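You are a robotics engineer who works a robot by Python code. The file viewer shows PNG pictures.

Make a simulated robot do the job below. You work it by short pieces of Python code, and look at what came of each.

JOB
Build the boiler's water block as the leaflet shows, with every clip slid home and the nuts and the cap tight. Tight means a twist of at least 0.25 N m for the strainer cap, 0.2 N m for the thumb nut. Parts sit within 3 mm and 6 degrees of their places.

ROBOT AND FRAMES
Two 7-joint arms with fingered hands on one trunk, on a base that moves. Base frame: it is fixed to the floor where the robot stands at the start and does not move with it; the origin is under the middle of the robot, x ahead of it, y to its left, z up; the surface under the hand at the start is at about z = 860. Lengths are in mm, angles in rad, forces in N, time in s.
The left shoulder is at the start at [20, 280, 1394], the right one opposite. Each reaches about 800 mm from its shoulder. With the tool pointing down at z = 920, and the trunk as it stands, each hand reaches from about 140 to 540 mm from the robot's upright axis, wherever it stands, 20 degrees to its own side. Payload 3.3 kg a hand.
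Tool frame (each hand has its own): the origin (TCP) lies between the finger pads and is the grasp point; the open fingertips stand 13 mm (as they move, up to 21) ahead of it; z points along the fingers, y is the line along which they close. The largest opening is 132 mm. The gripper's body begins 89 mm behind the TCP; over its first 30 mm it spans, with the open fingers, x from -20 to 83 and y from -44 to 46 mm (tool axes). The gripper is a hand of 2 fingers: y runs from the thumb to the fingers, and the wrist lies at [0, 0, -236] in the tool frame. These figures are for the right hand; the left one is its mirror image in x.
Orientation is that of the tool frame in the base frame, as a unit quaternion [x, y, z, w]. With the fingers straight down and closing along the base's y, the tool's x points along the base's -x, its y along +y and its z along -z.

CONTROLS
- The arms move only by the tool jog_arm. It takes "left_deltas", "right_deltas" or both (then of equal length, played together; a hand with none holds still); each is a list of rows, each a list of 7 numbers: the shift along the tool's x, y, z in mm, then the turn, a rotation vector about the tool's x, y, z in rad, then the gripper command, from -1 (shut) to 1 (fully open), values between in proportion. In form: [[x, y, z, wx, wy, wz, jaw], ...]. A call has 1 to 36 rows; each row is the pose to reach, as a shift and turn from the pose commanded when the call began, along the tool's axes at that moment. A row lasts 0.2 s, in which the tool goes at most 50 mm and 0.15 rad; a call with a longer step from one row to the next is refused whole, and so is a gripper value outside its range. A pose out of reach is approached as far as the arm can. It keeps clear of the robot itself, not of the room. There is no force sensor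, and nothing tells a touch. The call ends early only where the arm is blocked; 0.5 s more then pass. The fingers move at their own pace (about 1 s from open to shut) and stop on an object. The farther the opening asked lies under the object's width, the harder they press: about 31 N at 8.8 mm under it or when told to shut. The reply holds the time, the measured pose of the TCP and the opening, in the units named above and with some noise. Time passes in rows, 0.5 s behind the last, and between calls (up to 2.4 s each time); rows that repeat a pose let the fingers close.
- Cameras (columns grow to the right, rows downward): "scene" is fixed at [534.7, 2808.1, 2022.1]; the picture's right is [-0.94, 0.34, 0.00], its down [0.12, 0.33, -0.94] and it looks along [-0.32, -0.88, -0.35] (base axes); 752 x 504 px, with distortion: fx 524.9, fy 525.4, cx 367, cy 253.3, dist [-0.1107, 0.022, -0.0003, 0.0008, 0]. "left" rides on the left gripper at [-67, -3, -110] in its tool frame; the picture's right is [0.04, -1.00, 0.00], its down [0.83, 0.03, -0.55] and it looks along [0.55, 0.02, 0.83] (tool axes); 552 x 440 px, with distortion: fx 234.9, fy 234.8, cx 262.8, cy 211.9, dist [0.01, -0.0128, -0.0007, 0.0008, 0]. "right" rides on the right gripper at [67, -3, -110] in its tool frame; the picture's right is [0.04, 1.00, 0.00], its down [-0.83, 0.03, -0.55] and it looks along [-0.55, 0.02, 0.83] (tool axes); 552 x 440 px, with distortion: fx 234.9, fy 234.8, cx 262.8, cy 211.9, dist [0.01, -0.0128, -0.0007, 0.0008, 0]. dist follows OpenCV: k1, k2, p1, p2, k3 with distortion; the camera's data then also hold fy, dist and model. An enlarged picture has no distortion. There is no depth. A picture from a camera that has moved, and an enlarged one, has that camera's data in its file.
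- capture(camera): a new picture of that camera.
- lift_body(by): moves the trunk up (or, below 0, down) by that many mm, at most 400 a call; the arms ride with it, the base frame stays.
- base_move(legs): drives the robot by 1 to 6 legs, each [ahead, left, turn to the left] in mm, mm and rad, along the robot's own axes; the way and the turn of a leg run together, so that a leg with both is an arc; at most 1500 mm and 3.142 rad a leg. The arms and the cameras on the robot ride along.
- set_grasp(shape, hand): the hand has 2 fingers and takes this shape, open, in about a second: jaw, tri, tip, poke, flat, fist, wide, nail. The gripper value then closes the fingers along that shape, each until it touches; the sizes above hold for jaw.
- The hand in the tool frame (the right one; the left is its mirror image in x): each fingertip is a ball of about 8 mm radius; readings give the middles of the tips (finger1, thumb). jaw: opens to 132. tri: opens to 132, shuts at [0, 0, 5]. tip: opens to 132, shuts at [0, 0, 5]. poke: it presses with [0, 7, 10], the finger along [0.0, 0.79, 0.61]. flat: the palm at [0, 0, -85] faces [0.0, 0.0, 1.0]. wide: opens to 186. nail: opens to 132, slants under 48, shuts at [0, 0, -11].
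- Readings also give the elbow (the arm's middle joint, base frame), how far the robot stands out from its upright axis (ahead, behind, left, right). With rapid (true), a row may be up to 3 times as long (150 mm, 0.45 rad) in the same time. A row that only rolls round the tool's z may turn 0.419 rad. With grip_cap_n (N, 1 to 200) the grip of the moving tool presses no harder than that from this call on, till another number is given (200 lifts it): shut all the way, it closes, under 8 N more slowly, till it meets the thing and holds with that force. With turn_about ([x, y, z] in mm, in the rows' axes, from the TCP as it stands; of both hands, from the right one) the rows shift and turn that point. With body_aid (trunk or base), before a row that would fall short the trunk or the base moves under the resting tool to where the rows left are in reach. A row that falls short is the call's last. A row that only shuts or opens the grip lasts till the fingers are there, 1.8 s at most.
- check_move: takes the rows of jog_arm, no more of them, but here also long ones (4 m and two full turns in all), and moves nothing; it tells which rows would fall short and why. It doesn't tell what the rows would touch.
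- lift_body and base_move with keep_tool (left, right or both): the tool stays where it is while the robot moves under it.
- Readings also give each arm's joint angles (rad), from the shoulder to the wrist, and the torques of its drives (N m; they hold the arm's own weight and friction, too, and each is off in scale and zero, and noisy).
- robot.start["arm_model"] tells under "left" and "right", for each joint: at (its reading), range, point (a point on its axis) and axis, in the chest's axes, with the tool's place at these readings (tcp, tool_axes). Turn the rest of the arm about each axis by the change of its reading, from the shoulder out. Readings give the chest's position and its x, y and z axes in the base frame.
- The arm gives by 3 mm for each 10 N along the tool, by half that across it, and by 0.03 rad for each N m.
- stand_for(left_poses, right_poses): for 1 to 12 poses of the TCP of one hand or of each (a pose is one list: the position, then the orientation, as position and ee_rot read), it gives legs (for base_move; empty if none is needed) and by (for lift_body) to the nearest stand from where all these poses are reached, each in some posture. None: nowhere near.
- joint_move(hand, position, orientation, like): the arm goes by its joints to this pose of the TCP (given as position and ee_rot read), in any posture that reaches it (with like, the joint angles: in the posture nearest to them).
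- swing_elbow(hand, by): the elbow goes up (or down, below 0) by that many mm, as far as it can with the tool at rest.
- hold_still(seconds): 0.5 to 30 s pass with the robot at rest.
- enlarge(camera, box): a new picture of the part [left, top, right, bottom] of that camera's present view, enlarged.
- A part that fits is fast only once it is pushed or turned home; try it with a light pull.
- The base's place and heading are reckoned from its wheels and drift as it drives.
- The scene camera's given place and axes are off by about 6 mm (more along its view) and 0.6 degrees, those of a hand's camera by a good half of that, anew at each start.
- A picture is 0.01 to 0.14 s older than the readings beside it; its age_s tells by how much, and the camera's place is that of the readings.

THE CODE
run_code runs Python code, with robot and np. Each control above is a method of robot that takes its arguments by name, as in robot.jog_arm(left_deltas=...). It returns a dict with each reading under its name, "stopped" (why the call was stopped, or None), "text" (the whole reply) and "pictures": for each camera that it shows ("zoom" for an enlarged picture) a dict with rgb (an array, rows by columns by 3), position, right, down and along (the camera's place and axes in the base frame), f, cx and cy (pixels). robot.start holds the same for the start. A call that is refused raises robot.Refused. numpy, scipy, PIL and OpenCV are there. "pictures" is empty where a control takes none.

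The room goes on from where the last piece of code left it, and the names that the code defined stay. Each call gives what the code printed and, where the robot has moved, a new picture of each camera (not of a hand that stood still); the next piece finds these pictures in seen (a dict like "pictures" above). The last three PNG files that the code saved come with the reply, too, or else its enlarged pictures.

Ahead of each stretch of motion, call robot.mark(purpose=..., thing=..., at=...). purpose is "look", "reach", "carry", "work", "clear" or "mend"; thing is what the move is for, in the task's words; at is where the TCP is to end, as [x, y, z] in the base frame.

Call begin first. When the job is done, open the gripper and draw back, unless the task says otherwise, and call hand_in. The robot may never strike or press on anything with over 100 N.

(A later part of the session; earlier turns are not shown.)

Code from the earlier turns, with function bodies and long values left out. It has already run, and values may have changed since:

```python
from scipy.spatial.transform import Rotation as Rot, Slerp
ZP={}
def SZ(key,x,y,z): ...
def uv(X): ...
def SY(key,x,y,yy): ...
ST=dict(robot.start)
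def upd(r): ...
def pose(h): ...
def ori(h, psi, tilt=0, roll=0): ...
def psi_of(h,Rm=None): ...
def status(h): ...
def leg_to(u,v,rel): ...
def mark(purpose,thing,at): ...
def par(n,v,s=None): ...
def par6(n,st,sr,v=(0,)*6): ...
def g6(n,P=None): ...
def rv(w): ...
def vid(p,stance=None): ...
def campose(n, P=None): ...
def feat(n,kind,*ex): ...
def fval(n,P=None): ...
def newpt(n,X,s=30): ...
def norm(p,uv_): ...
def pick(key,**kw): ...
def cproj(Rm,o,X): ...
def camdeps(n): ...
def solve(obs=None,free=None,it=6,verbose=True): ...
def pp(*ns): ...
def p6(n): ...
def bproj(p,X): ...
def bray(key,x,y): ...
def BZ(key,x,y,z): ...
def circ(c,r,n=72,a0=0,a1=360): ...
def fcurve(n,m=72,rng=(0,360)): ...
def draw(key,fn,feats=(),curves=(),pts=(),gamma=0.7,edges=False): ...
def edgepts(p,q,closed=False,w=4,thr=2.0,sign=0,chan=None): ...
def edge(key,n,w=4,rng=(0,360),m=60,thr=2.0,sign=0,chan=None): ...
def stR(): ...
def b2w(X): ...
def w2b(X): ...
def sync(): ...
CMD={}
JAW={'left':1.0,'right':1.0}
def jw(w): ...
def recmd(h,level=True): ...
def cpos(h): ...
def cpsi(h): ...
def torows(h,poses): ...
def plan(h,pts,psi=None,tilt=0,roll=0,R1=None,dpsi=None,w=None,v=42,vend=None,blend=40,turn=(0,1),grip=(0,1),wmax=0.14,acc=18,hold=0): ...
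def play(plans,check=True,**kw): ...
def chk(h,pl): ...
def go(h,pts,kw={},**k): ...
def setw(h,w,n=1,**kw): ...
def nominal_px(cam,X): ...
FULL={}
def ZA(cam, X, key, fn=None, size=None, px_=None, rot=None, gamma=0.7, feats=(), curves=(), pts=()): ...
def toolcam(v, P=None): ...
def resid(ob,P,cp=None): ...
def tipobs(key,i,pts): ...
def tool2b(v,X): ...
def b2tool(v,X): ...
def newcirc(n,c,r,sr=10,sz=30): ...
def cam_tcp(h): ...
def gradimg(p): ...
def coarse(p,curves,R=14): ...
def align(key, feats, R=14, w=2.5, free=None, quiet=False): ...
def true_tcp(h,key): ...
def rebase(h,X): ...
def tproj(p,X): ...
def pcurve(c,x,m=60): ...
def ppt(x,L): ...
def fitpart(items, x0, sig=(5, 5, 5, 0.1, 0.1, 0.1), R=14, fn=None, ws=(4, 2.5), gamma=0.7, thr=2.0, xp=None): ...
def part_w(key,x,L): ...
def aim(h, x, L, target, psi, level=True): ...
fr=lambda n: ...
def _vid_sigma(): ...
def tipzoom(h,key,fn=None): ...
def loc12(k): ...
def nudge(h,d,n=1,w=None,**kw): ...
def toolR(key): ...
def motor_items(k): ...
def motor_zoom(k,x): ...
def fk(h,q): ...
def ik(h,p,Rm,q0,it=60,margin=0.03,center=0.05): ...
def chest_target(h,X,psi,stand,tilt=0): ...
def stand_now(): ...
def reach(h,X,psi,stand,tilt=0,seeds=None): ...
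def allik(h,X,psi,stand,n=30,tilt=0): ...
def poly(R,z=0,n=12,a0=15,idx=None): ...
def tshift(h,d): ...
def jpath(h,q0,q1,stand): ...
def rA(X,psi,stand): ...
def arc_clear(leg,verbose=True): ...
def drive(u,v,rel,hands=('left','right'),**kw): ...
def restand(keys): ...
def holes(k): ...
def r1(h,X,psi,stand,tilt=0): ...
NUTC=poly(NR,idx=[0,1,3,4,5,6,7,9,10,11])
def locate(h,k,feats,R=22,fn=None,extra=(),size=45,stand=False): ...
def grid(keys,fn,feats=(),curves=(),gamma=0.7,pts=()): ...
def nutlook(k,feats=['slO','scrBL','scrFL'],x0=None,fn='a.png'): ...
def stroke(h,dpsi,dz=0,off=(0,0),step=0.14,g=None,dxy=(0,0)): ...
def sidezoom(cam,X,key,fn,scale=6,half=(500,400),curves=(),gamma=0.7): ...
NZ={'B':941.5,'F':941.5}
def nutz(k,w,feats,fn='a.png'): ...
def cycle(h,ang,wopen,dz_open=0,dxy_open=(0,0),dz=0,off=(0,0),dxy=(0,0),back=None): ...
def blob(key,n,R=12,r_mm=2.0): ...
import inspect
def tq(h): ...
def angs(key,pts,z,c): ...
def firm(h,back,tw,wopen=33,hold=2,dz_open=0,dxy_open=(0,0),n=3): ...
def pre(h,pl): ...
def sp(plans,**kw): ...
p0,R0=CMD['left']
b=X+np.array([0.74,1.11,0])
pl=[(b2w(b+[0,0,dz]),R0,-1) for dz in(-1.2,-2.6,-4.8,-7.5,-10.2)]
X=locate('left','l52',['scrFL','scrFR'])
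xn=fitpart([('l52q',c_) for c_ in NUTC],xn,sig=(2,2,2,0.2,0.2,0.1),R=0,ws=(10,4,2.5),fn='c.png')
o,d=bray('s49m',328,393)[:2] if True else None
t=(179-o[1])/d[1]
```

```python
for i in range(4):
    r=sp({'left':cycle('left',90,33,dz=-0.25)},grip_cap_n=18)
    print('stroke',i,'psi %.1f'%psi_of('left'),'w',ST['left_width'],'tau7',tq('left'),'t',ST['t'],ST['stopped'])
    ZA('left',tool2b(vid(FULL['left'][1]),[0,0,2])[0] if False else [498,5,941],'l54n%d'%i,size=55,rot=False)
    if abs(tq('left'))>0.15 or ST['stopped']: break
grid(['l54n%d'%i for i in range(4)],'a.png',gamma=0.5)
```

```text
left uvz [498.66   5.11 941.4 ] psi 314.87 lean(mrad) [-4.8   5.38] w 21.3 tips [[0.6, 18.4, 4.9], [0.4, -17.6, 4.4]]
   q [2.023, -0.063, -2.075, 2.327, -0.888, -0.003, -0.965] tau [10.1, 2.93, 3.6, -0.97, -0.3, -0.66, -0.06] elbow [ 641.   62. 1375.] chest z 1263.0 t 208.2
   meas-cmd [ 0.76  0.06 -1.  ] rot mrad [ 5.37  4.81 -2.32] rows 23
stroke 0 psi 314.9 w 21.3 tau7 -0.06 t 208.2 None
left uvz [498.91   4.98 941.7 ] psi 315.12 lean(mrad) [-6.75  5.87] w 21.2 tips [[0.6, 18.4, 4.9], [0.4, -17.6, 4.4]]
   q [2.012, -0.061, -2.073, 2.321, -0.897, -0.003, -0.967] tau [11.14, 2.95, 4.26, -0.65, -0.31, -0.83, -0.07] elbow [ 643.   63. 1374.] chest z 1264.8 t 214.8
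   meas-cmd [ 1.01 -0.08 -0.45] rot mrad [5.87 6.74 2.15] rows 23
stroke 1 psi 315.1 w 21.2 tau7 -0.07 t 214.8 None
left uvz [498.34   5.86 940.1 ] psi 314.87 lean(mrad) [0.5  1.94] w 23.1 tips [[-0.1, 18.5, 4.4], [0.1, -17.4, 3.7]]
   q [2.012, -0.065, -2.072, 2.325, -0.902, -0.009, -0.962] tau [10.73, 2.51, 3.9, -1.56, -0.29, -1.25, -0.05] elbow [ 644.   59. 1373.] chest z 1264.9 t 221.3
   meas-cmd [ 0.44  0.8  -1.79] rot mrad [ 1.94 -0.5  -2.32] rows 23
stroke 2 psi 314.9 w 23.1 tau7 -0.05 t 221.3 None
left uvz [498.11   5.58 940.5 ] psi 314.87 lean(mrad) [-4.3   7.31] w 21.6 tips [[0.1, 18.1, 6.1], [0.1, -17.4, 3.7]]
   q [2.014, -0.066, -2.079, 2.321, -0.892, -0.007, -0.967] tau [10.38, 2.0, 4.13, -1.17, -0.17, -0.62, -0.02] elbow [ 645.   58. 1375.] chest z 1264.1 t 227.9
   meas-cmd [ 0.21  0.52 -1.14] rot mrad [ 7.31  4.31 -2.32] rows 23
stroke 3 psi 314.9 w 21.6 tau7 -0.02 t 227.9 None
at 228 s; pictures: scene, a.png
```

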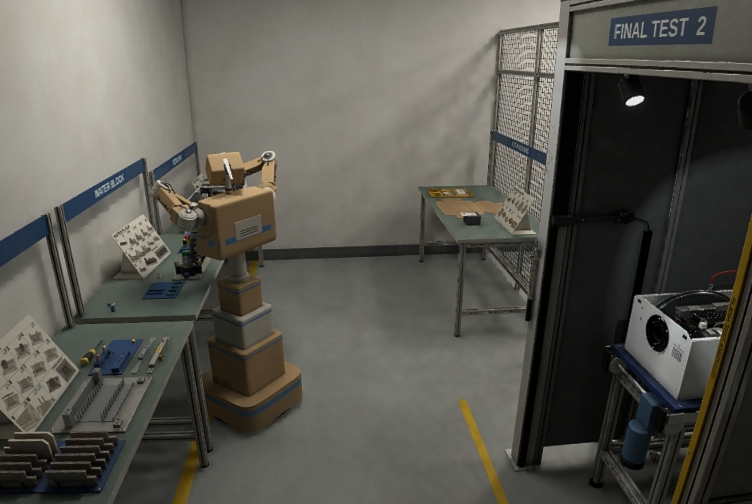

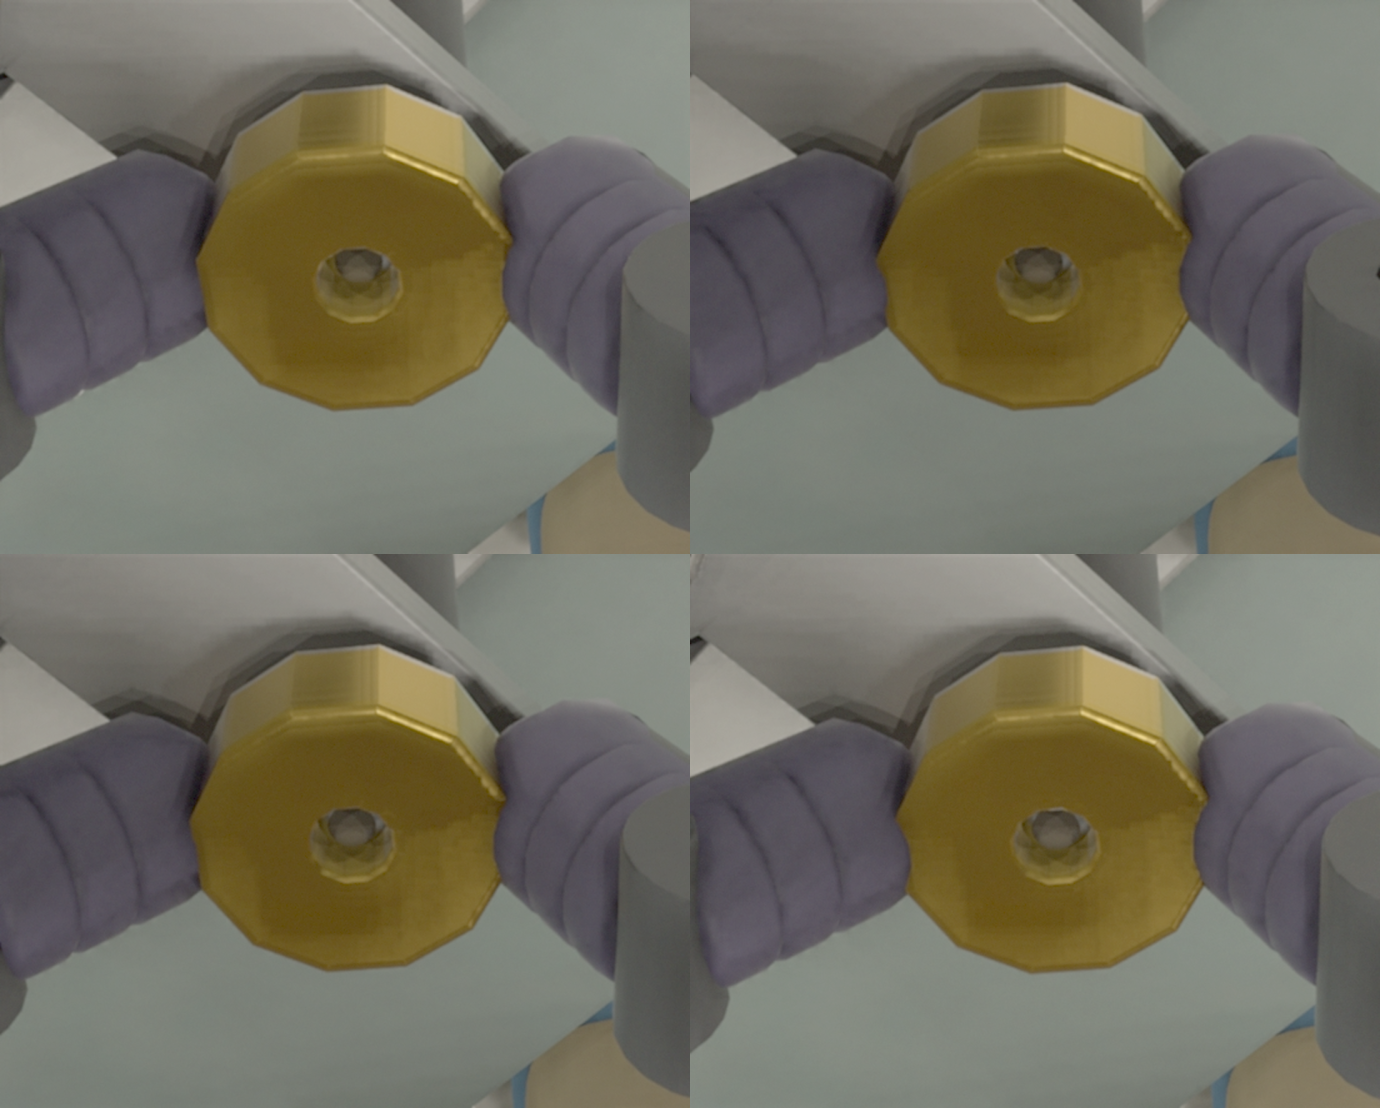

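```python
ks=[]
for i in range(9):
    dz=-0.25 if cpos('left')[2]>939.8 else 0
    r=sp({'left':cycle('left',90,33,dz=dz)},grip_cap_n=18)
    print('stroke',i,'psi %.1f'%psi_of('left'),'w',ST['left_width'],'tau7',tq('left'),'t',ST['t'],ST['stopped'])
    ZA('left',[498,5,939],'l55n%d'%i,size=55,rot=False);ks.append('l55n%d'%i)
    if abs(tq('left'))>0.15 or ST['stopped']: break
grid(ks[::2][-3:]+[ks[-1]],'a.png',gamma=0.5);print(cpos('left'))
```

```text
left uvz [496.56   4.82 941.6 ] psi 315.02 lean(mrad) [-7.24  3.93] w 20.6 tips [[0.1, 18.1, 6.1], [0.6, -17.2, 3.8]]
   q [2.005, -0.061, -2.075, 2.323, -0.899, -0.016, -0.969] tau [10.87, 1.56, 3.83, -0.72, -0.66, -0.52, 0.01] elbow [ 644.   58. 1375.] chest z 1266.4 t 234.5
   meas-cmd [-1.34 -0.24  0.21] rot mrad [3.93 7.24 0.42] rows 23
stroke 0 psi 315.0 w 20.6 tau7 0.01 t 234.5 None
left uvz [497.38   4.85 940.5 ] psi 314.97 lean(mrad) [-2.87  4.88] w 20.1 tips [[0.1, 18.1, 6.1], [0.6, -17.2, 3.8]]
   q [2.009, -0.061, -2.07, 2.325, -0.904, -0.009, -0.965] tau [10.41, 2.67, 3.45, -0.48, -0.44, -0.61, -0.02] elbow [ 649.   59. 1370.] chest z 1263.2 t 241.1
   meas-cmd [-0.52 -0.21 -0.64] rot mrad [ 4.87  2.87 -0.6 ] rows 23
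stroke 1 psi 315.0 w 20.1 tau7 -0.02 t 241.1 None
left uvz [497.92   4.8  940.3 ] psi 314.97 lean(mrad) [-4.31  7.31] w 20.3 tips [[0.1, 18.1, 6.1], [-0.1, -18.2, 3.6]]
   q [2.012, -0.063, -2.075, 2.32, -0.897, -0.003, -0.97] tau [11.05, 1.97, 4.31, -1.03, -0.38, -0.65, 0.0] elbow [ 645.   61. 1371.] chest z 1263.3 t 247.5
   meas-cmd [ 0.02 -0.26 -0.59] rot mrad [ 7.31  4.31 -0.6 ] rows 23
stroke 2 psi 315.0 w 20.3 tau7 0.0 t 247.5 None
left uvz [497.48   4.88 940.3 ] psi 314.97 lean(mrad) [-4.81  5.38] w 22.6 tips [[0.1, 17.9, 3.9], [0.1, -16.9, 3.9]]
   q [2.018, -0.065, -2.082, 2.327, -0.885, -0.012, -0.967] tau [10.74, 2.96, 3.71, -1.07, -0.39, -0.52, -0.03] elbow [ 645.   61. 1374.] chest z 1263.5 t 253.7
   meas-cmd [-0.42 -0.18 -0.34] rot mrad [ 5.37  4.81 -0.59] rows 23
stroke 3 psi 315.0 w 22.6 tau7 -0.03 t 253.7 None
left uvz [497.29   4.82 940.2 ] psi 314.87 lean(mrad) [-7.24  3.94] w 20.8 tips [[0.2, 18.0, 5.1], [0.1, -16.9, 3.9]]
   q [2.014, -0.068, -2.086, 2.321, -0.883, -0.014, -0.97] tau [10.67, 2.69, 3.53, -0.52, -0.89, -0.54, 0.02] elbow [ 644.   59. 1373.] chest z 1265.1 t 260.3
   meas-cmd [-0.62 -0.23 -0.19] rot mrad [ 3.93  7.25 -2.31] rows 23
stroke 4 psi 314.9 w 20.8 tau7 0.02 t 260.3 None
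left uvz [498.04   5.46 940.8 ] psi 314.87 lean(mrad) [-3.8   9.25] w 21.1 tips [[0.2, 18.0, 5.1], [0.1, -16.9, 3.9]]
   q [2.005, -0.065, -2.075, 2.314, -0.899, -0.003, -0.974] tau [10.89, 1.63, 4.2, -1.33, -0.27, -0.86, 0.05] elbow [ 645.   61. 1371.] chest z 1263.6 t 266.9
   meas-cmd [0.14 0.4  0.66] rot mrad [ 9.24  3.81 -2.32] rows 23
stroke 5 psi 314.9 w 21.1 tau7 0.05 t 266.9 None
left uvz [497.86   5.72 940.8 ] psi 314.97 lean(mrad) [-7.18 12.19] w 21.1 tips [[0.2, 18.0, 5.1], [-0.4, -17.5, 3.9]]
   q [2.0, -0.068, -2.086, 2.311, -0.894, -0.01, -0.979] tau [10.92, 3.11, 3.29, -1.79, -0.83, -1.06, -0.1] elbow [ 645.   60. 1374.] chest z 1266.8 t 273.6
   meas-cmd [-0.04  0.66  0.91] rot mrad [12.19  7.19 -0.59] rows 23
stroke 6 psi 315.0 w 21.1 tau7 -0.1 t 273.6 None
left uvz [497.77   5.69 940.4 ] psi 314.71 lean(mrad) [-6.23  7.83] w 22.6 tips [[-0.1, 17.5, 4.3], [0.2, -17.6, 4.3]]
   q [2.007, -0.061, -2.072, 2.321, -0.904, -0.007, -0.972] tau [11.25, 2.79, 3.42, -1.37, -1.02, -1.16, -0.05] elbow [ 647.   59. 1370.] chest z 1262.2 t 280.1
   meas-cmd [-0.14  0.63  0.76] rot mrad [ 7.81  6.25 -5.06] rows 23
stroke 7 psi 314.7 w 22.6 tau7 -0.05 t 280.1 None
left uvz [498.03   5.87 941.1 ] psi 314.87 lean(mrad) [-2.87  4.88] w 20.4 tips [[0.0, 18.1, 4.2], [-0.1, -17.8, 4.5]]
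   q [2.009, -0.066, -2.077, 2.325, -0.897, -0.016, -0.965] tau [10.6, 2.39, 3.93, -0.6, -0.04, -0.83, -0.1] elbow [ 646.   56. 1374.] chest z 1265.2 t 286.7
   meas-cmd [0.12 0.81 1.46] rot mrad [ 4.87  2.87 -2.32] rows 23
stroke 8 psi 314.9 w 20.4 tau7 -0.1 t 286.7 None
[497.9    5.06 939.64]
at 287 s; pictures: scene, a.png
```

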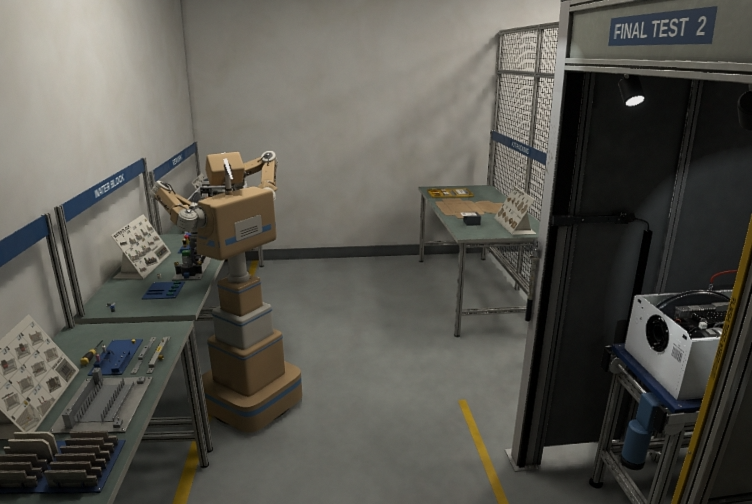

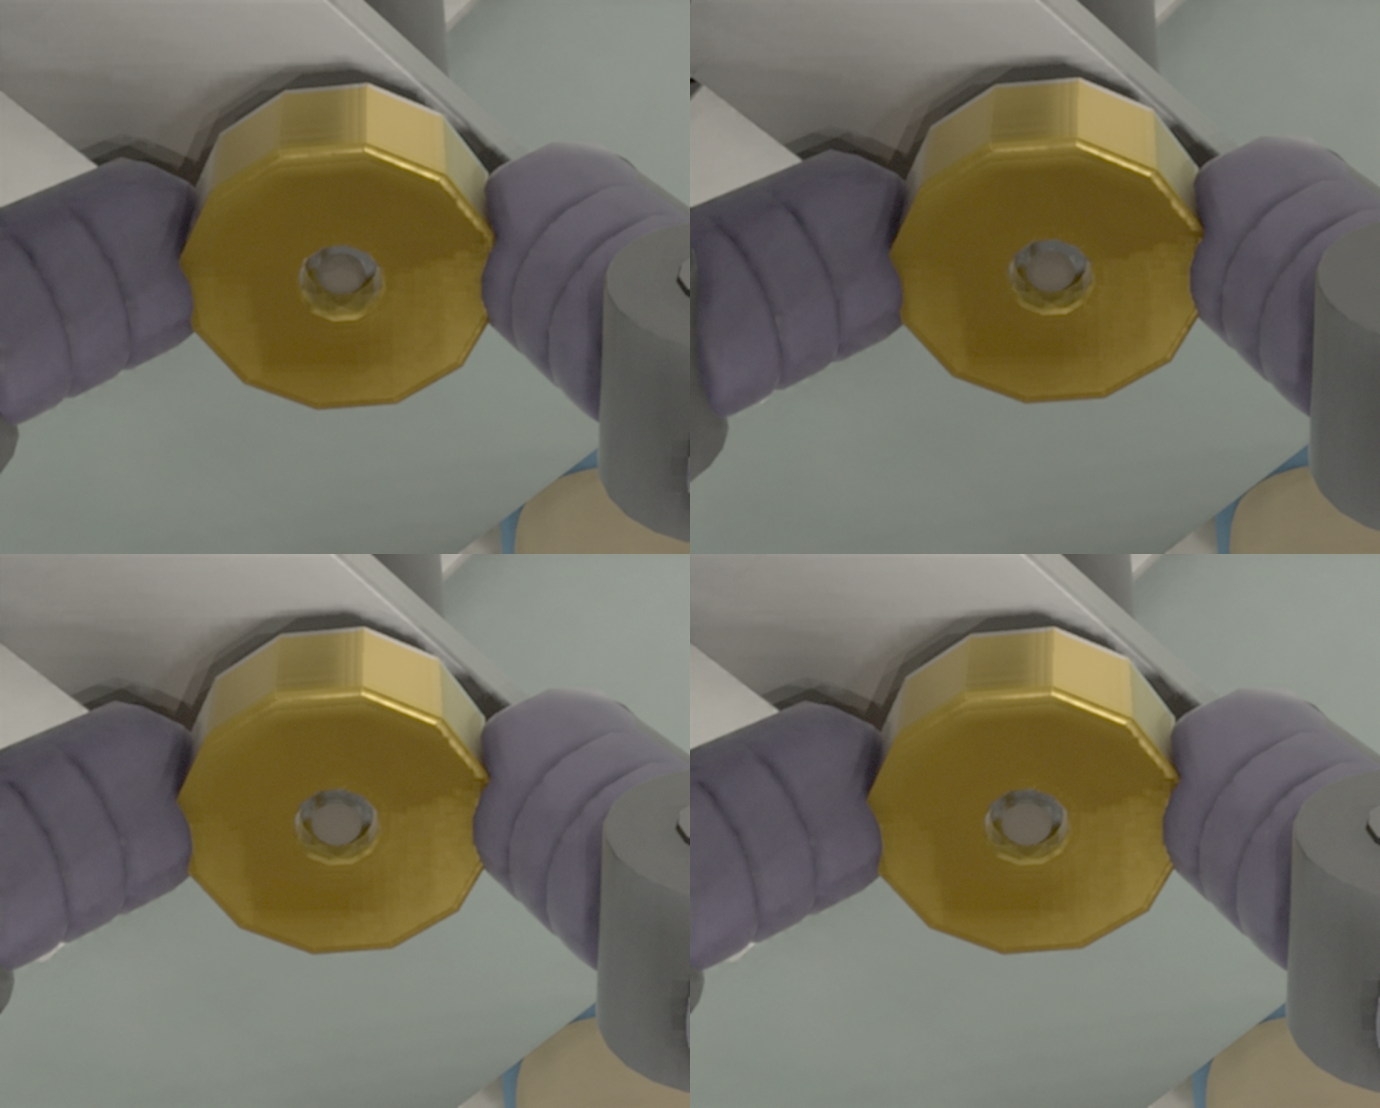

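```python
ks=[]
for i in range(2):
    r=sp({'left':cycle('left',90,33,dz=0,dz_open=-0.3)},grip_cap_n=18)
    print('stroke',i,'psi %.1f'%psi_of('left'),'w',ST['left_width'],'tau7',tq('left'),'t',ST['t'],ST['stopped'])
    ZA('left',[498,5,938],'l56n%d'%i,size=55,rot=False);ks.append('l56n%d'%i)
    if abs(tq('left'))>0.15 or ST['stopped']: break
grid(ks,'a.png',gamma=0.5);print(cpos('left'))
```

```text
left uvz [497.89   5.62 940.4 ] psi 315.12 lean(mrad) [-0.44  6.31] w 22.9 tips [[0.2, 18.2, 3.9], [-0.6, -17.8, 4.4]]
   q [2.005, -0.068, -2.072, 2.32, -0.906, -0.01, -0.96] tau [11.0, 2.02, 4.38, -1.28, -0.21, -1.24, -0.01] elbow [ 645.   60. 1373.] chest z 1262.9 t 293.0
   meas-cmd [-0.01  0.56  1.06] rot mrad [6.31 0.43 2.14] rows 23
stroke 0 psi 315.1 w 22.9 tau7 -0.01 t 293.0 None
left uvz [493.55   8.43 940.3 ] psi 315.22 lean(mrad) [-8.65 14.61] w 21.4 tips [[0.2, 18.9, 5.1], [-0.6, -17.8, 4.4]]
   q [2.005, -0.07, -2.084, 2.316, -0.89, -0.003, -0.965] tau [13.45, 3.5, 3.46, -3.86, -2.2, -2.66, -0.27] elbow [ 646.   57. 1370.] chest z 1265.8 t 299.5
   meas-cmd [-4.36  3.37  1.26] rot mrad [14.63  8.62  3.87] rows 23
stroke 1 psi 315.2 w 21.4 tau7 -0.27 t 299.5 None
[497.9    5.06 939.04]
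at 299 s; pictures: scene, left, a.png
```

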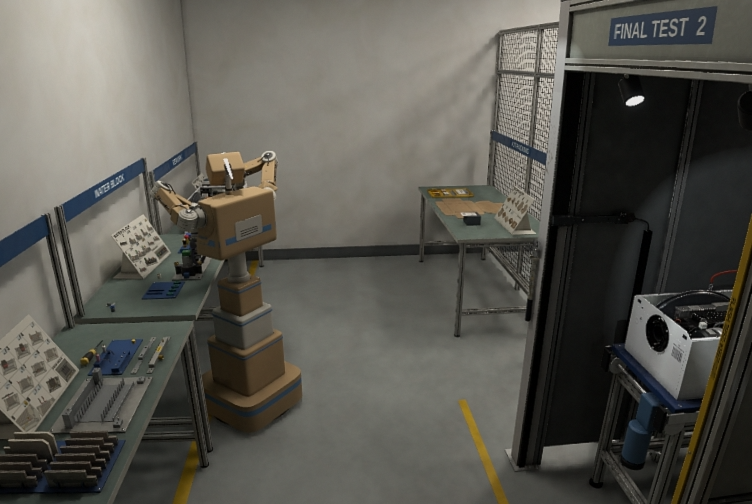

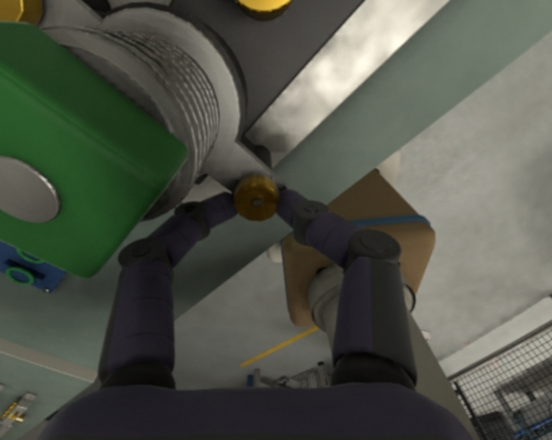

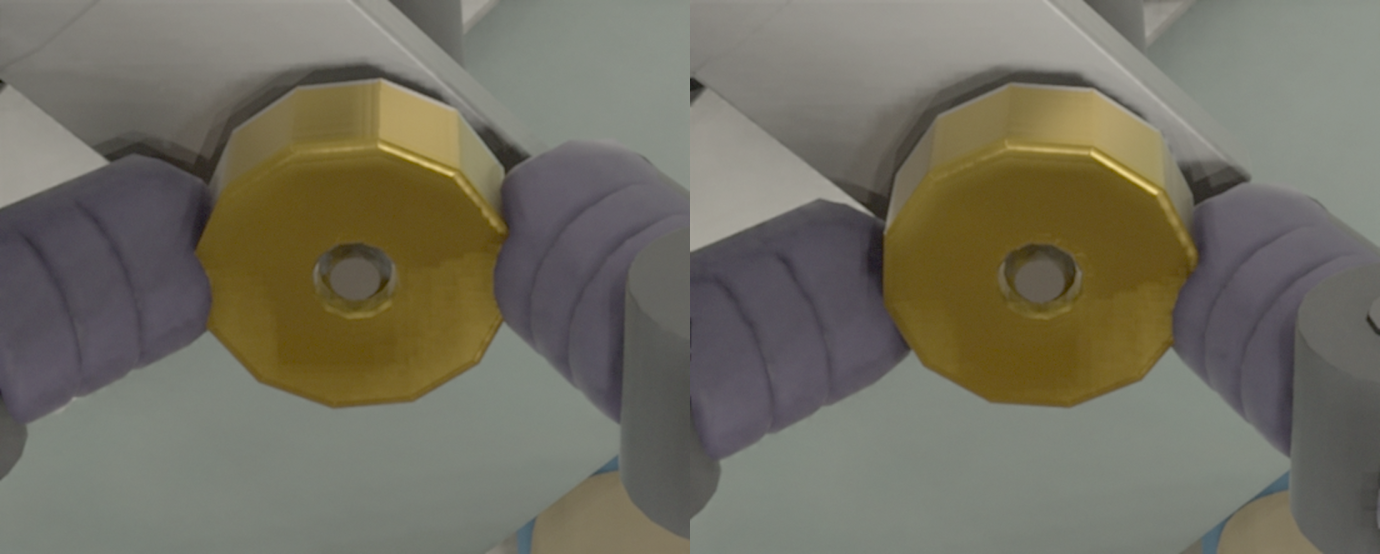

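```python
P=[(1007,146),(1093,149),(1161,190),(1143,380),(1072,407),(992,402)]
P=[((x-690)/0.625,y/0.625) for x,y in P];c=BZ('l56n1',(1040-690)/0.625,279/0.625,937);print(c)
a=angs('l56n1',P,937.0,c);print(a.round(1),(a[:,0]%30).round(1))
va=np.degrees(np.angle(np.exp(1j*np.radians(a[:,0]*12)).mean()))/12%30;fl=(va+15)%30;psF=fl+30 if fl<=15 else fl;print(va,psF)
p0,R0=CMD['left'];back=(psF-cpsi('left'))%360;m=int(np.ceil(np.radians(back)/0.36));
pl=[(p0,R0,jw(33)),(p0,R0,jw(33))]+[(p0,Rot.from_rotvec([0,0,np.radians(back)*(i+1)/m])*R0,jw(33)) for i in range(m)]
r=sp({'left':pl},grip_cap_n=18)
X=locate('left','l57',['scrFL','scrFR'])
ZA('left',[498,5,937],'l57q',size=55,rot=False)
x0=np.r_[b2tool(vid(ZP['l57q']),[498,5,937])[0],0,0,0]
xn=fitpart([('l57q',c_) for c_ in NUTC],x0,sig=(1,1,1,0.01,0.01,0.1),R=0,ws=(8,4,2.5),fn='c.png');part_w('l57q',xn,[0,0,0])
```

```text
[497.07   5.42 937.  ]
[[324.1  12.3]
 [293.3  12.6]
 [263.8  12.6]
 [173.5  13.2]
 [144.2  13.2]
 [114.   13.1]] [24.1 23.3 23.8 23.5 24.2 24. ]
23.828678962593 38.828678962593
left uvz [498.05   4.   938.5 ] psi 39.01 lean(mrad) [-8.94 -0.15] w 34.2 tips [[0.0, 25.3, 4.9], [0.2, -25.2, 5.0]]
   q [1.972, -0.045, -2.059, 2.318, -0.934, -0.028, 0.487] tau [9.83, 2.03, 3.64, 0.21, -0.13, 0.03, 0.0] elbow [ 652.   62. 1364.] chest z 1266.4 t 301.9
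   meas-cmd [ 0.14 -1.06 -0.55] rot mrad [-0.14  8.94  3.08] rows 7
obs 2 median rms 0.78 worst [('l57_scrFR', 'scrFR', 1.0), ('l57_scrFL', 'scrFL', 0.5)]
v80 [ 0.44  1.67 -0.56] mrad [ -2.18   0.62 -11.38] +- [0.19 0.26 0.48 1.55 1.96 0.74]
left true tcp [498.39   5.29 937.59]  -cmd [ 0.49  0.23 -1.45]  reading-true [-0.35 -1.29  0.9 ] rot-cmd mrad [-2.37  8.57 -5.23]
part in tool [0.15 0.38 0.43] deg [-0.75  0.06  0.5 ] med res 0.27 [20, 20, 20, 20, 20, 20, 20, 20, 20, 20]
point [498.04   5.5  937.16] axis lean deg (u,v) [ 1.03 -0.47] x-dir 38.03
at 302 s; pictures: scene, left, c.png
```

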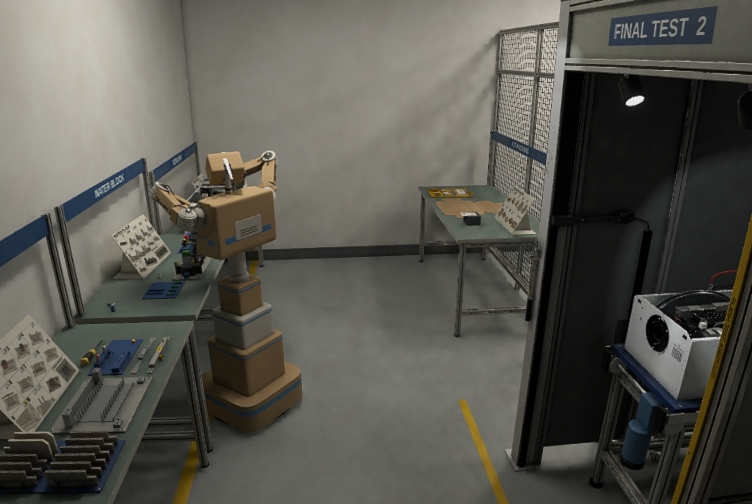

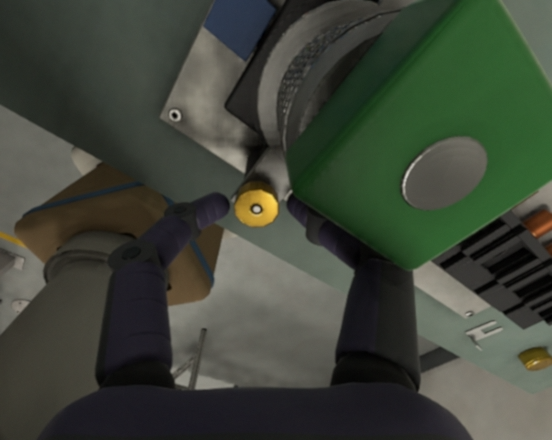

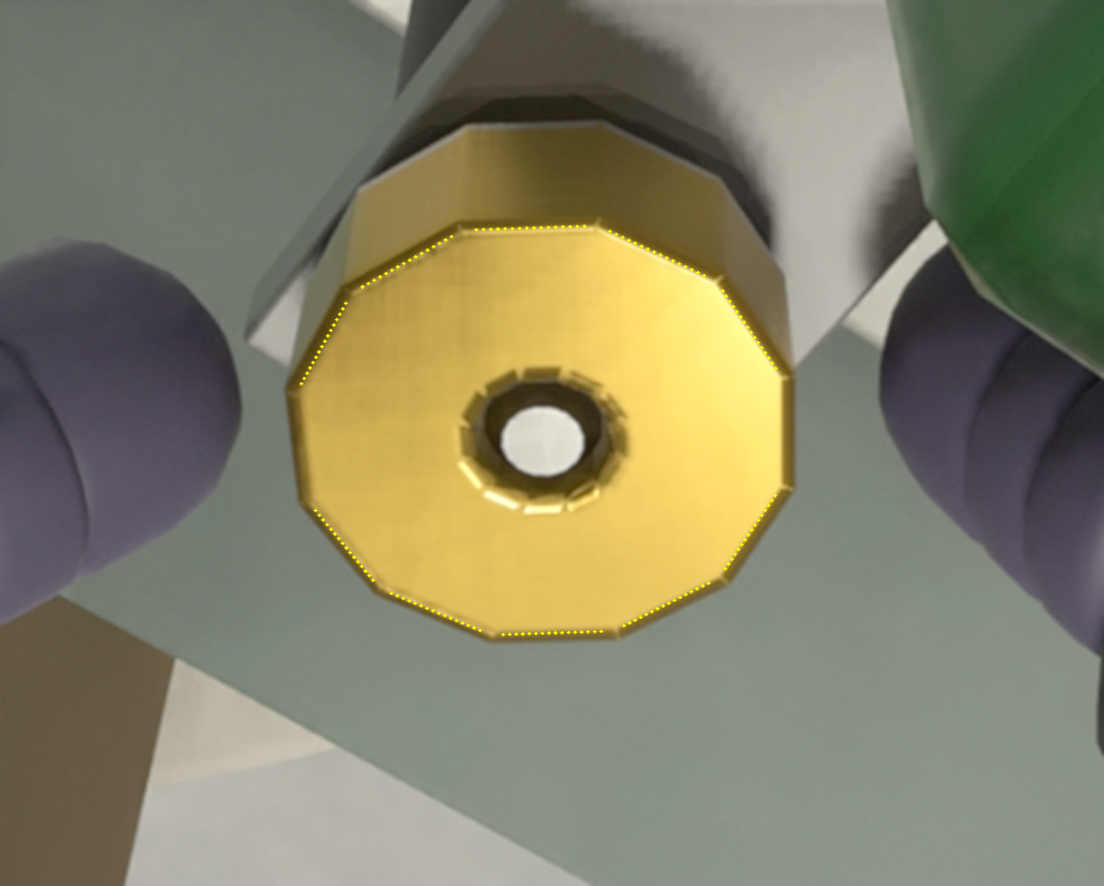

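```python
T=tshift('left',[-0.55,0.4,-0.6]);R0=CMD['left'][1];p1=b2w(T)
pl=[(p1,R0,jw(33)),(p1,R0,-1),(p1,R0,-1)]+[(p1,Rot.from_rotvec([0,0,-np.radians(20)*(i+1)/4])*R0,-1) for i in range(4)]
r=sp({'left':pl},grip_cap_n=200)
ZA('left',[498,5,937],'l58q','a.png',size=55,rot=False)
```

```text
left uvz [498.51   4.55 940.5 ] psi 19.03 lean(mrad) [-7.43 10.23] w 23.0 tips [[-0.3, 17.0, 4.4], [-0.5, -17.2, 3.1]]
   q [1.976, -0.047, -2.058, 2.316, -0.935, -0.016, 0.138] tau [10.76, 2.4, 4.13, 0.51, -0.35, -0.07, 0.0] elbow [ 651.   60. 1368.] chest z 1266.3 t 304.7
   meas-cmd [ 0.43 -1.16  0.85] rot mrad [10.25  7.41  3.46] rows 7
at 305 s; pictures: scene, left, a.png
```

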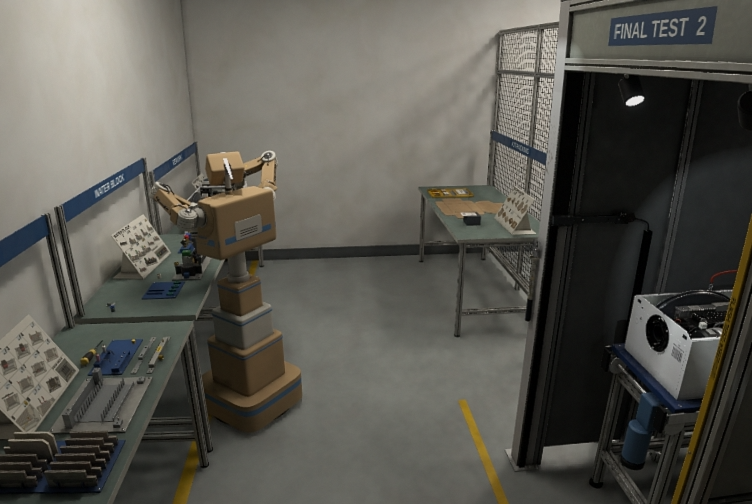

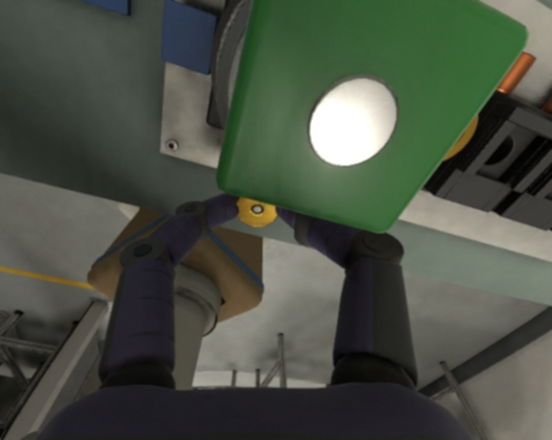

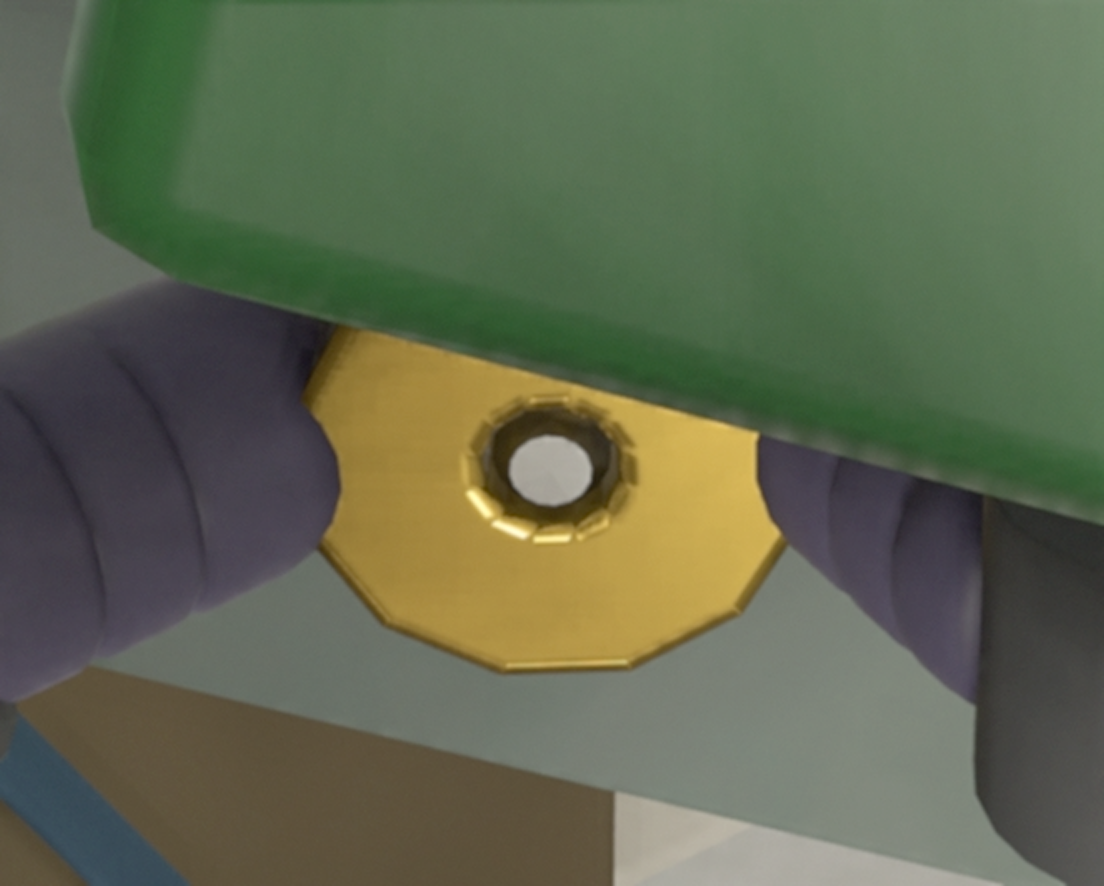

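```python
for i in range(2):
    r=sp({'left':stroke('left',-22,0,step=0.13)},grip_cap_n=200)
    print('psi %.1f'%psi_of('left'),'tau7',tq('left'))
    if tq('left')<-0.15: break
ZA('left',[498,5,937],'l59q','a.png',size=55,rot=False)
```

```text
left uvz [498.2    4.57 940.5 ] psi 357.29 lean(mrad) [-8.41  3.04] w 23.0 tips [[-0.3, 17.0, 4.4], [-0.5, -17.2, 3.1]]
   q [1.993, -0.052, -2.068, 2.327, -0.915, -0.023, -0.236] tau [10.12, 1.43, 4.49, 0.91, 0.01, 0.47, -0.06] elbow [ 649.   63. 1366.] chest z 1265.2 t 305.8
   meas-cmd [ 0.11 -1.15  0.85] rot mrad [3.08 8.39 8.11] rows 4
psi 357.3 tau7 -0.06
left uvz [498.22   4.47 940.5 ] psi 335.08 lean(mrad) [-3.37  8.28] w 23.0 tips [[-0.3, 17.0, 4.4], [-0.5, -17.2, 3.1]]
   q [1.993, -0.061, -2.066, 2.318, -0.918, -0.01, -0.62] tau [11.22, 2.5, 4.38, 0.57, -0.48, -0.06, -0.13] elbow [ 646.   56. 1367.] chest z 1265.2 t 307.1
   meas-cmd [ 0.14 -1.25  0.85] rot mrad [8.29 3.35 4.45] rows 4
psi 335.1 tau7 -0.13
at 307 s; pictures: scene, left, a.png
```

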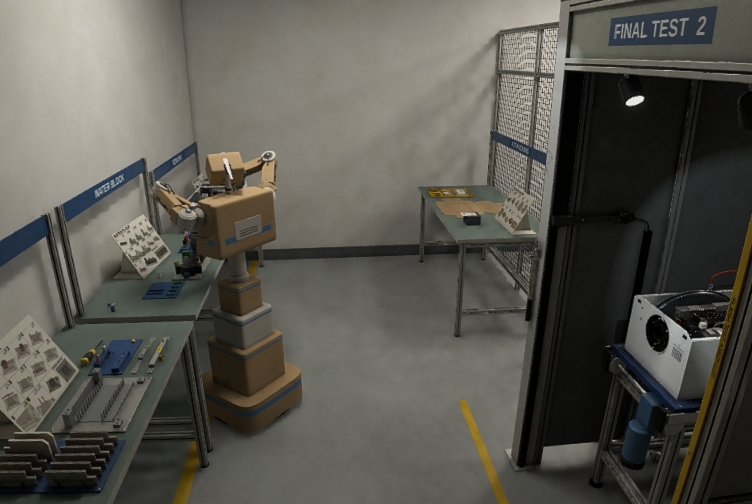

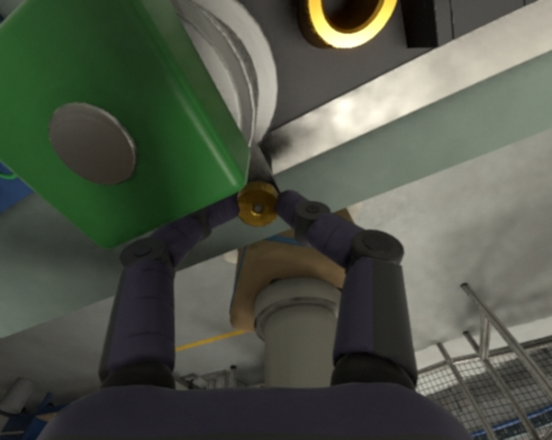

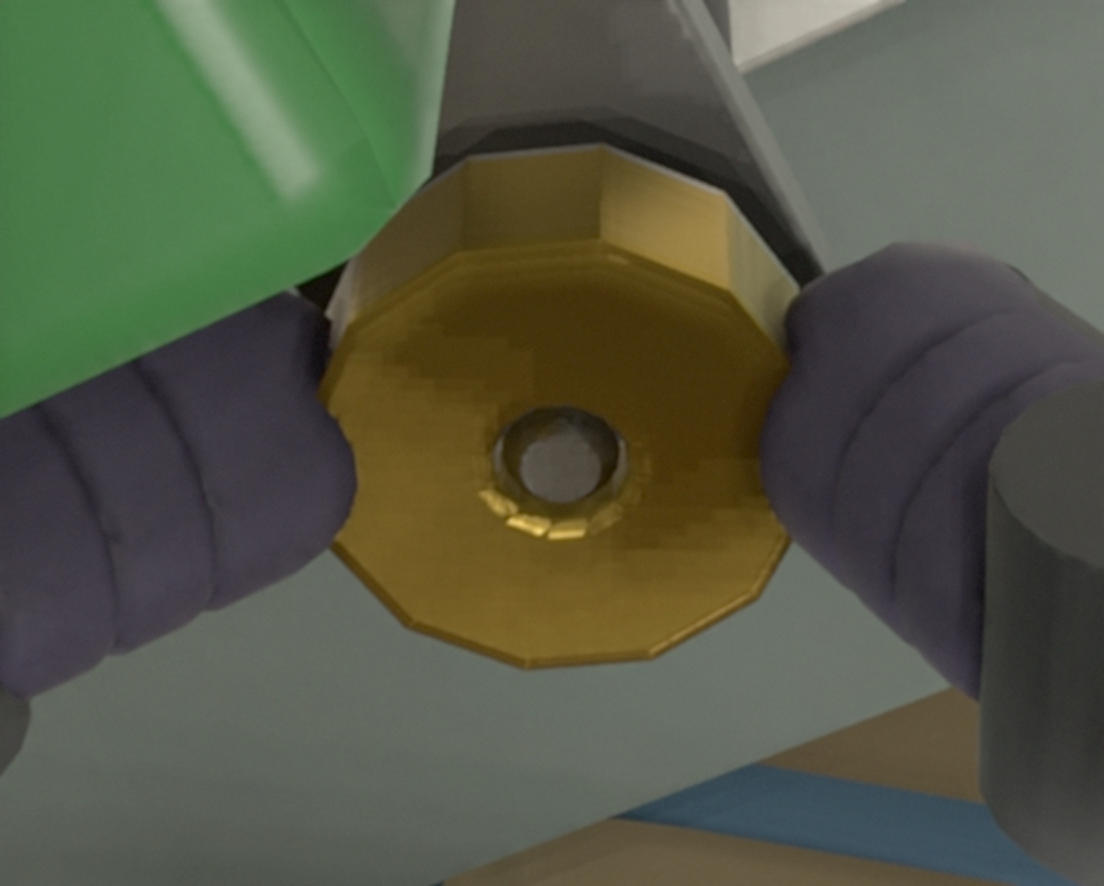

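```python
r=sp({'left':firm('left',61.5,20,hold=2,n=4)},grip_cap_n=200)
ZA('left',[498,5,937],'l60q','a.png',size=55,rot=False)
```

```text
left uvz [498.22   4.47 940.9 ] psi 16.85 lean(mrad) [-4.18  7.11] w 21.7 tips [[0.3, 17.1, 5.0], [-0.1, -17.2, 4.2]]
   q [1.981, -0.051, -2.059, 2.318, -0.932, -0.014, 0.105] tau [9.78, 2.21, 2.97, 0.85, -0.79, 0.2, -0.26] elbow [ 652.   59. 1368.] chest z 1266.3 t 311.5
   meas-cmd [ 0.14 -1.25  1.25] rot mrad [7.13 4.14 9.1 ] rows 12
at 311 s; pictures: scene, left, a.png
```

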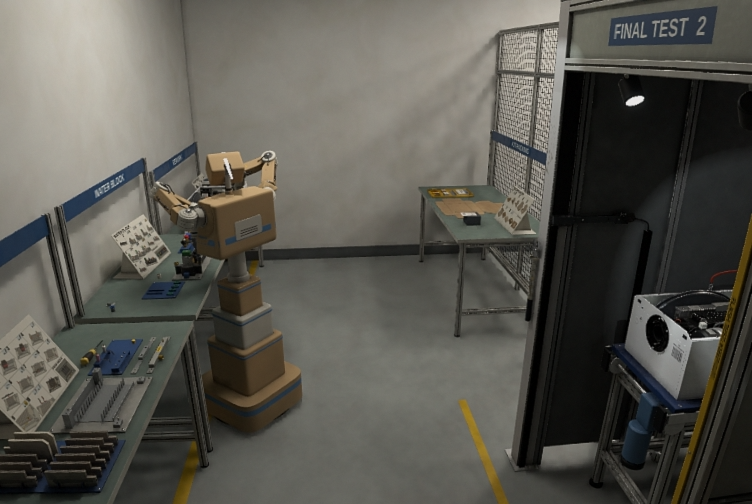

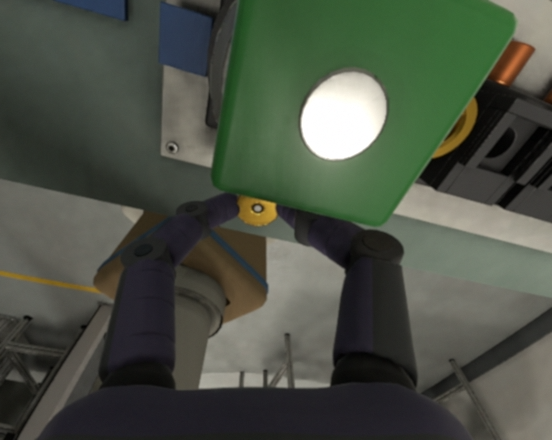

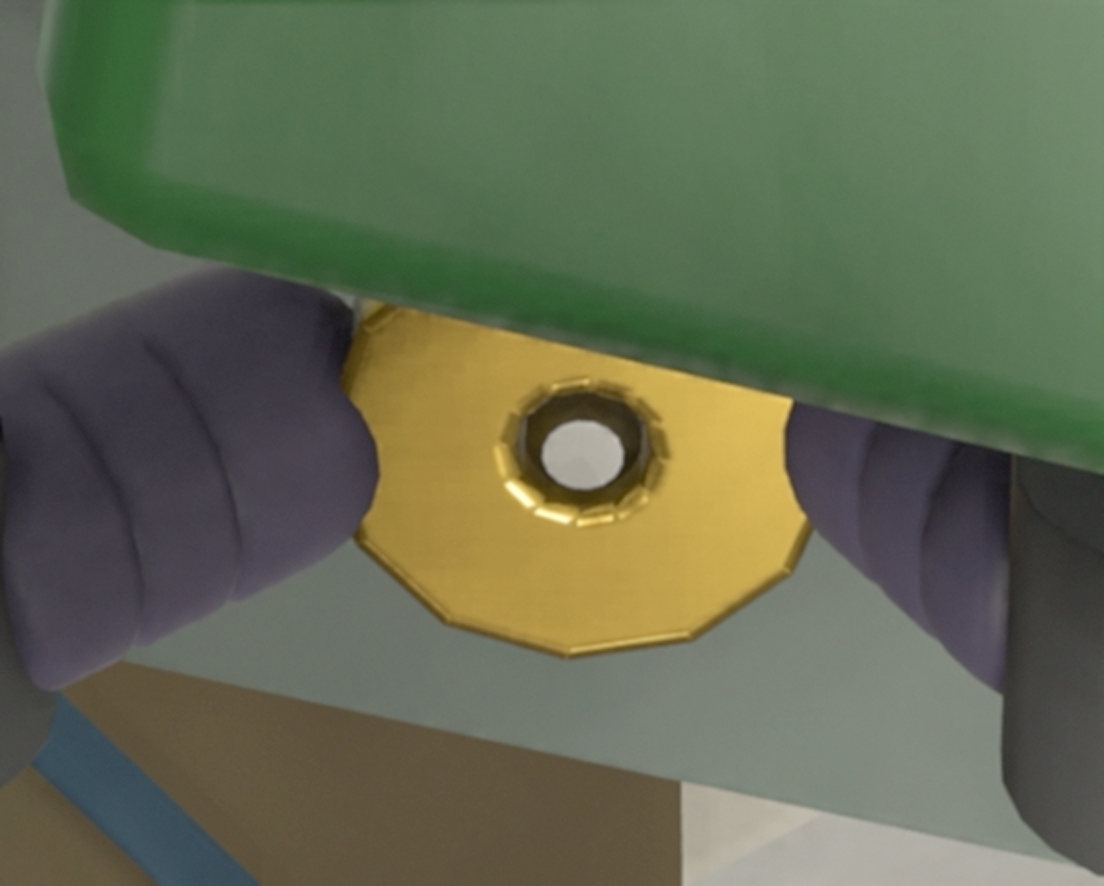

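```python
r=sp({'left':stroke('left',-10,0,step=0.2)},grip_cap_n=200)
ZA('left',[498,5,937],'l61q','a.png',size=55,rot=False)
```

```text
left uvz [497.94   3.66 939.9 ] psi 6.76 lean(mrad) [-7.86  8.61] w 21.7 tips [[0.1, 17.5, 5.3], [-0.1, -17.2, 4.2]]
   q [1.981, -0.049, -2.059, 2.316, -0.93, -0.012, -0.075] tau [10.53, 1.5, 3.75, -0.41, -0.85, -0.22, -0.38] elbow [ 652.   63. 1368.] chest z 1266.3 t 312.2
   meas-cmd [-0.15 -2.06  0.25] rot mrad [8.65 7.82 7.51] rows 2
at 312 s; pictures: scene, left, a.png
```

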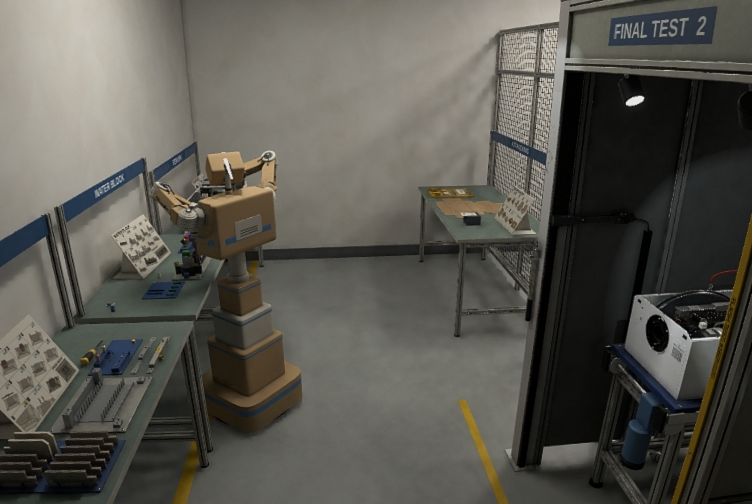

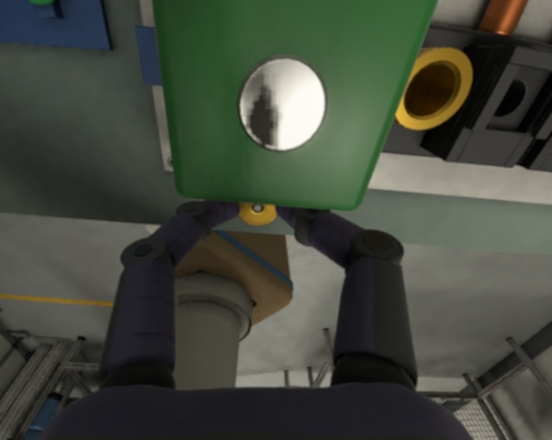

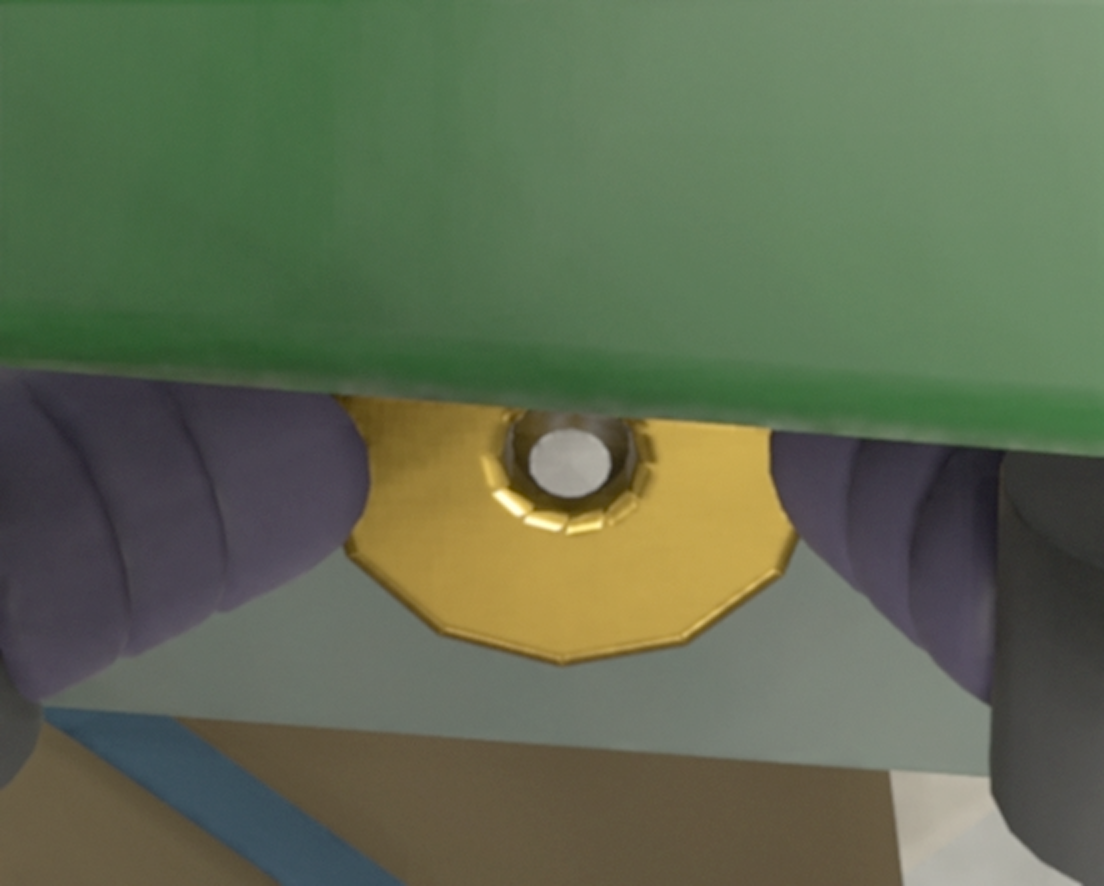

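```python
mark('reach','check valve',[732,32,880])
p0,R0=CMD['left']
pre_=[(p0,R0,jw(34)),(p0,R0,jw(36))]
JAW['left']=jw(36)
pl=pre_+plan('left',[[496,3,990],[505,-5,1032],[600,-5,1034],[690,20,985],[732,32,935],[732,32,912]],psi=-30,w=34,v=42,blend=25,turn=(0.3,0.9))
print(len(pl),[w2b(p[0]).round().tolist() for p in pl]);r=sp({'left':pl},grip_cap_n=8)
ZA('left',[732,32,872],'l62v','a.png',size=50,rot=False,pts=[fval('valve')])
```

```text
14 [[498.0, 6.0, 940.0], [498.0, 6.0, 940.0], [498.0, 5.0, 948.0], [497.0, 4.0, 971.0], [500.0, -0.0, 1008.0], [526.0, -5.0, 1032.0], [565.0, -5.0, 1033.0], [604.0, -3.0, 1030.0], [639.0, 6.0, 1013.0], [672.0, 15.0, 995.0], [702.0, 23.0, 971.0], [725.0, 30.0, 942.0], [732.0, 32.0, 920.0], [732.0, 32.0, 912.0]]
left uvz [733.12  31.79 912.63] psi 329.89 lean(mrad) [-5.95  0.73] w 33.7 tips [[0.1, 24.9, 4.9], [-0.4, -25.2, 4.4]]
   q [1.827, 0.581, -2.178, 1.84, -1.063, 0.08, -1.759] tau [11.66, -0.42, 4.52, -0.03, 0.03, -0.1, 0.03] elbow [ 750.  213. 1315.] chest z 1266.6 t 316.5
   meas-cmd [ 1.12 -0.21  0.63] rot mrad [ 0.73  5.96 -1.89] rows 14
at 317 s; pictures: scene, left, a.png
```

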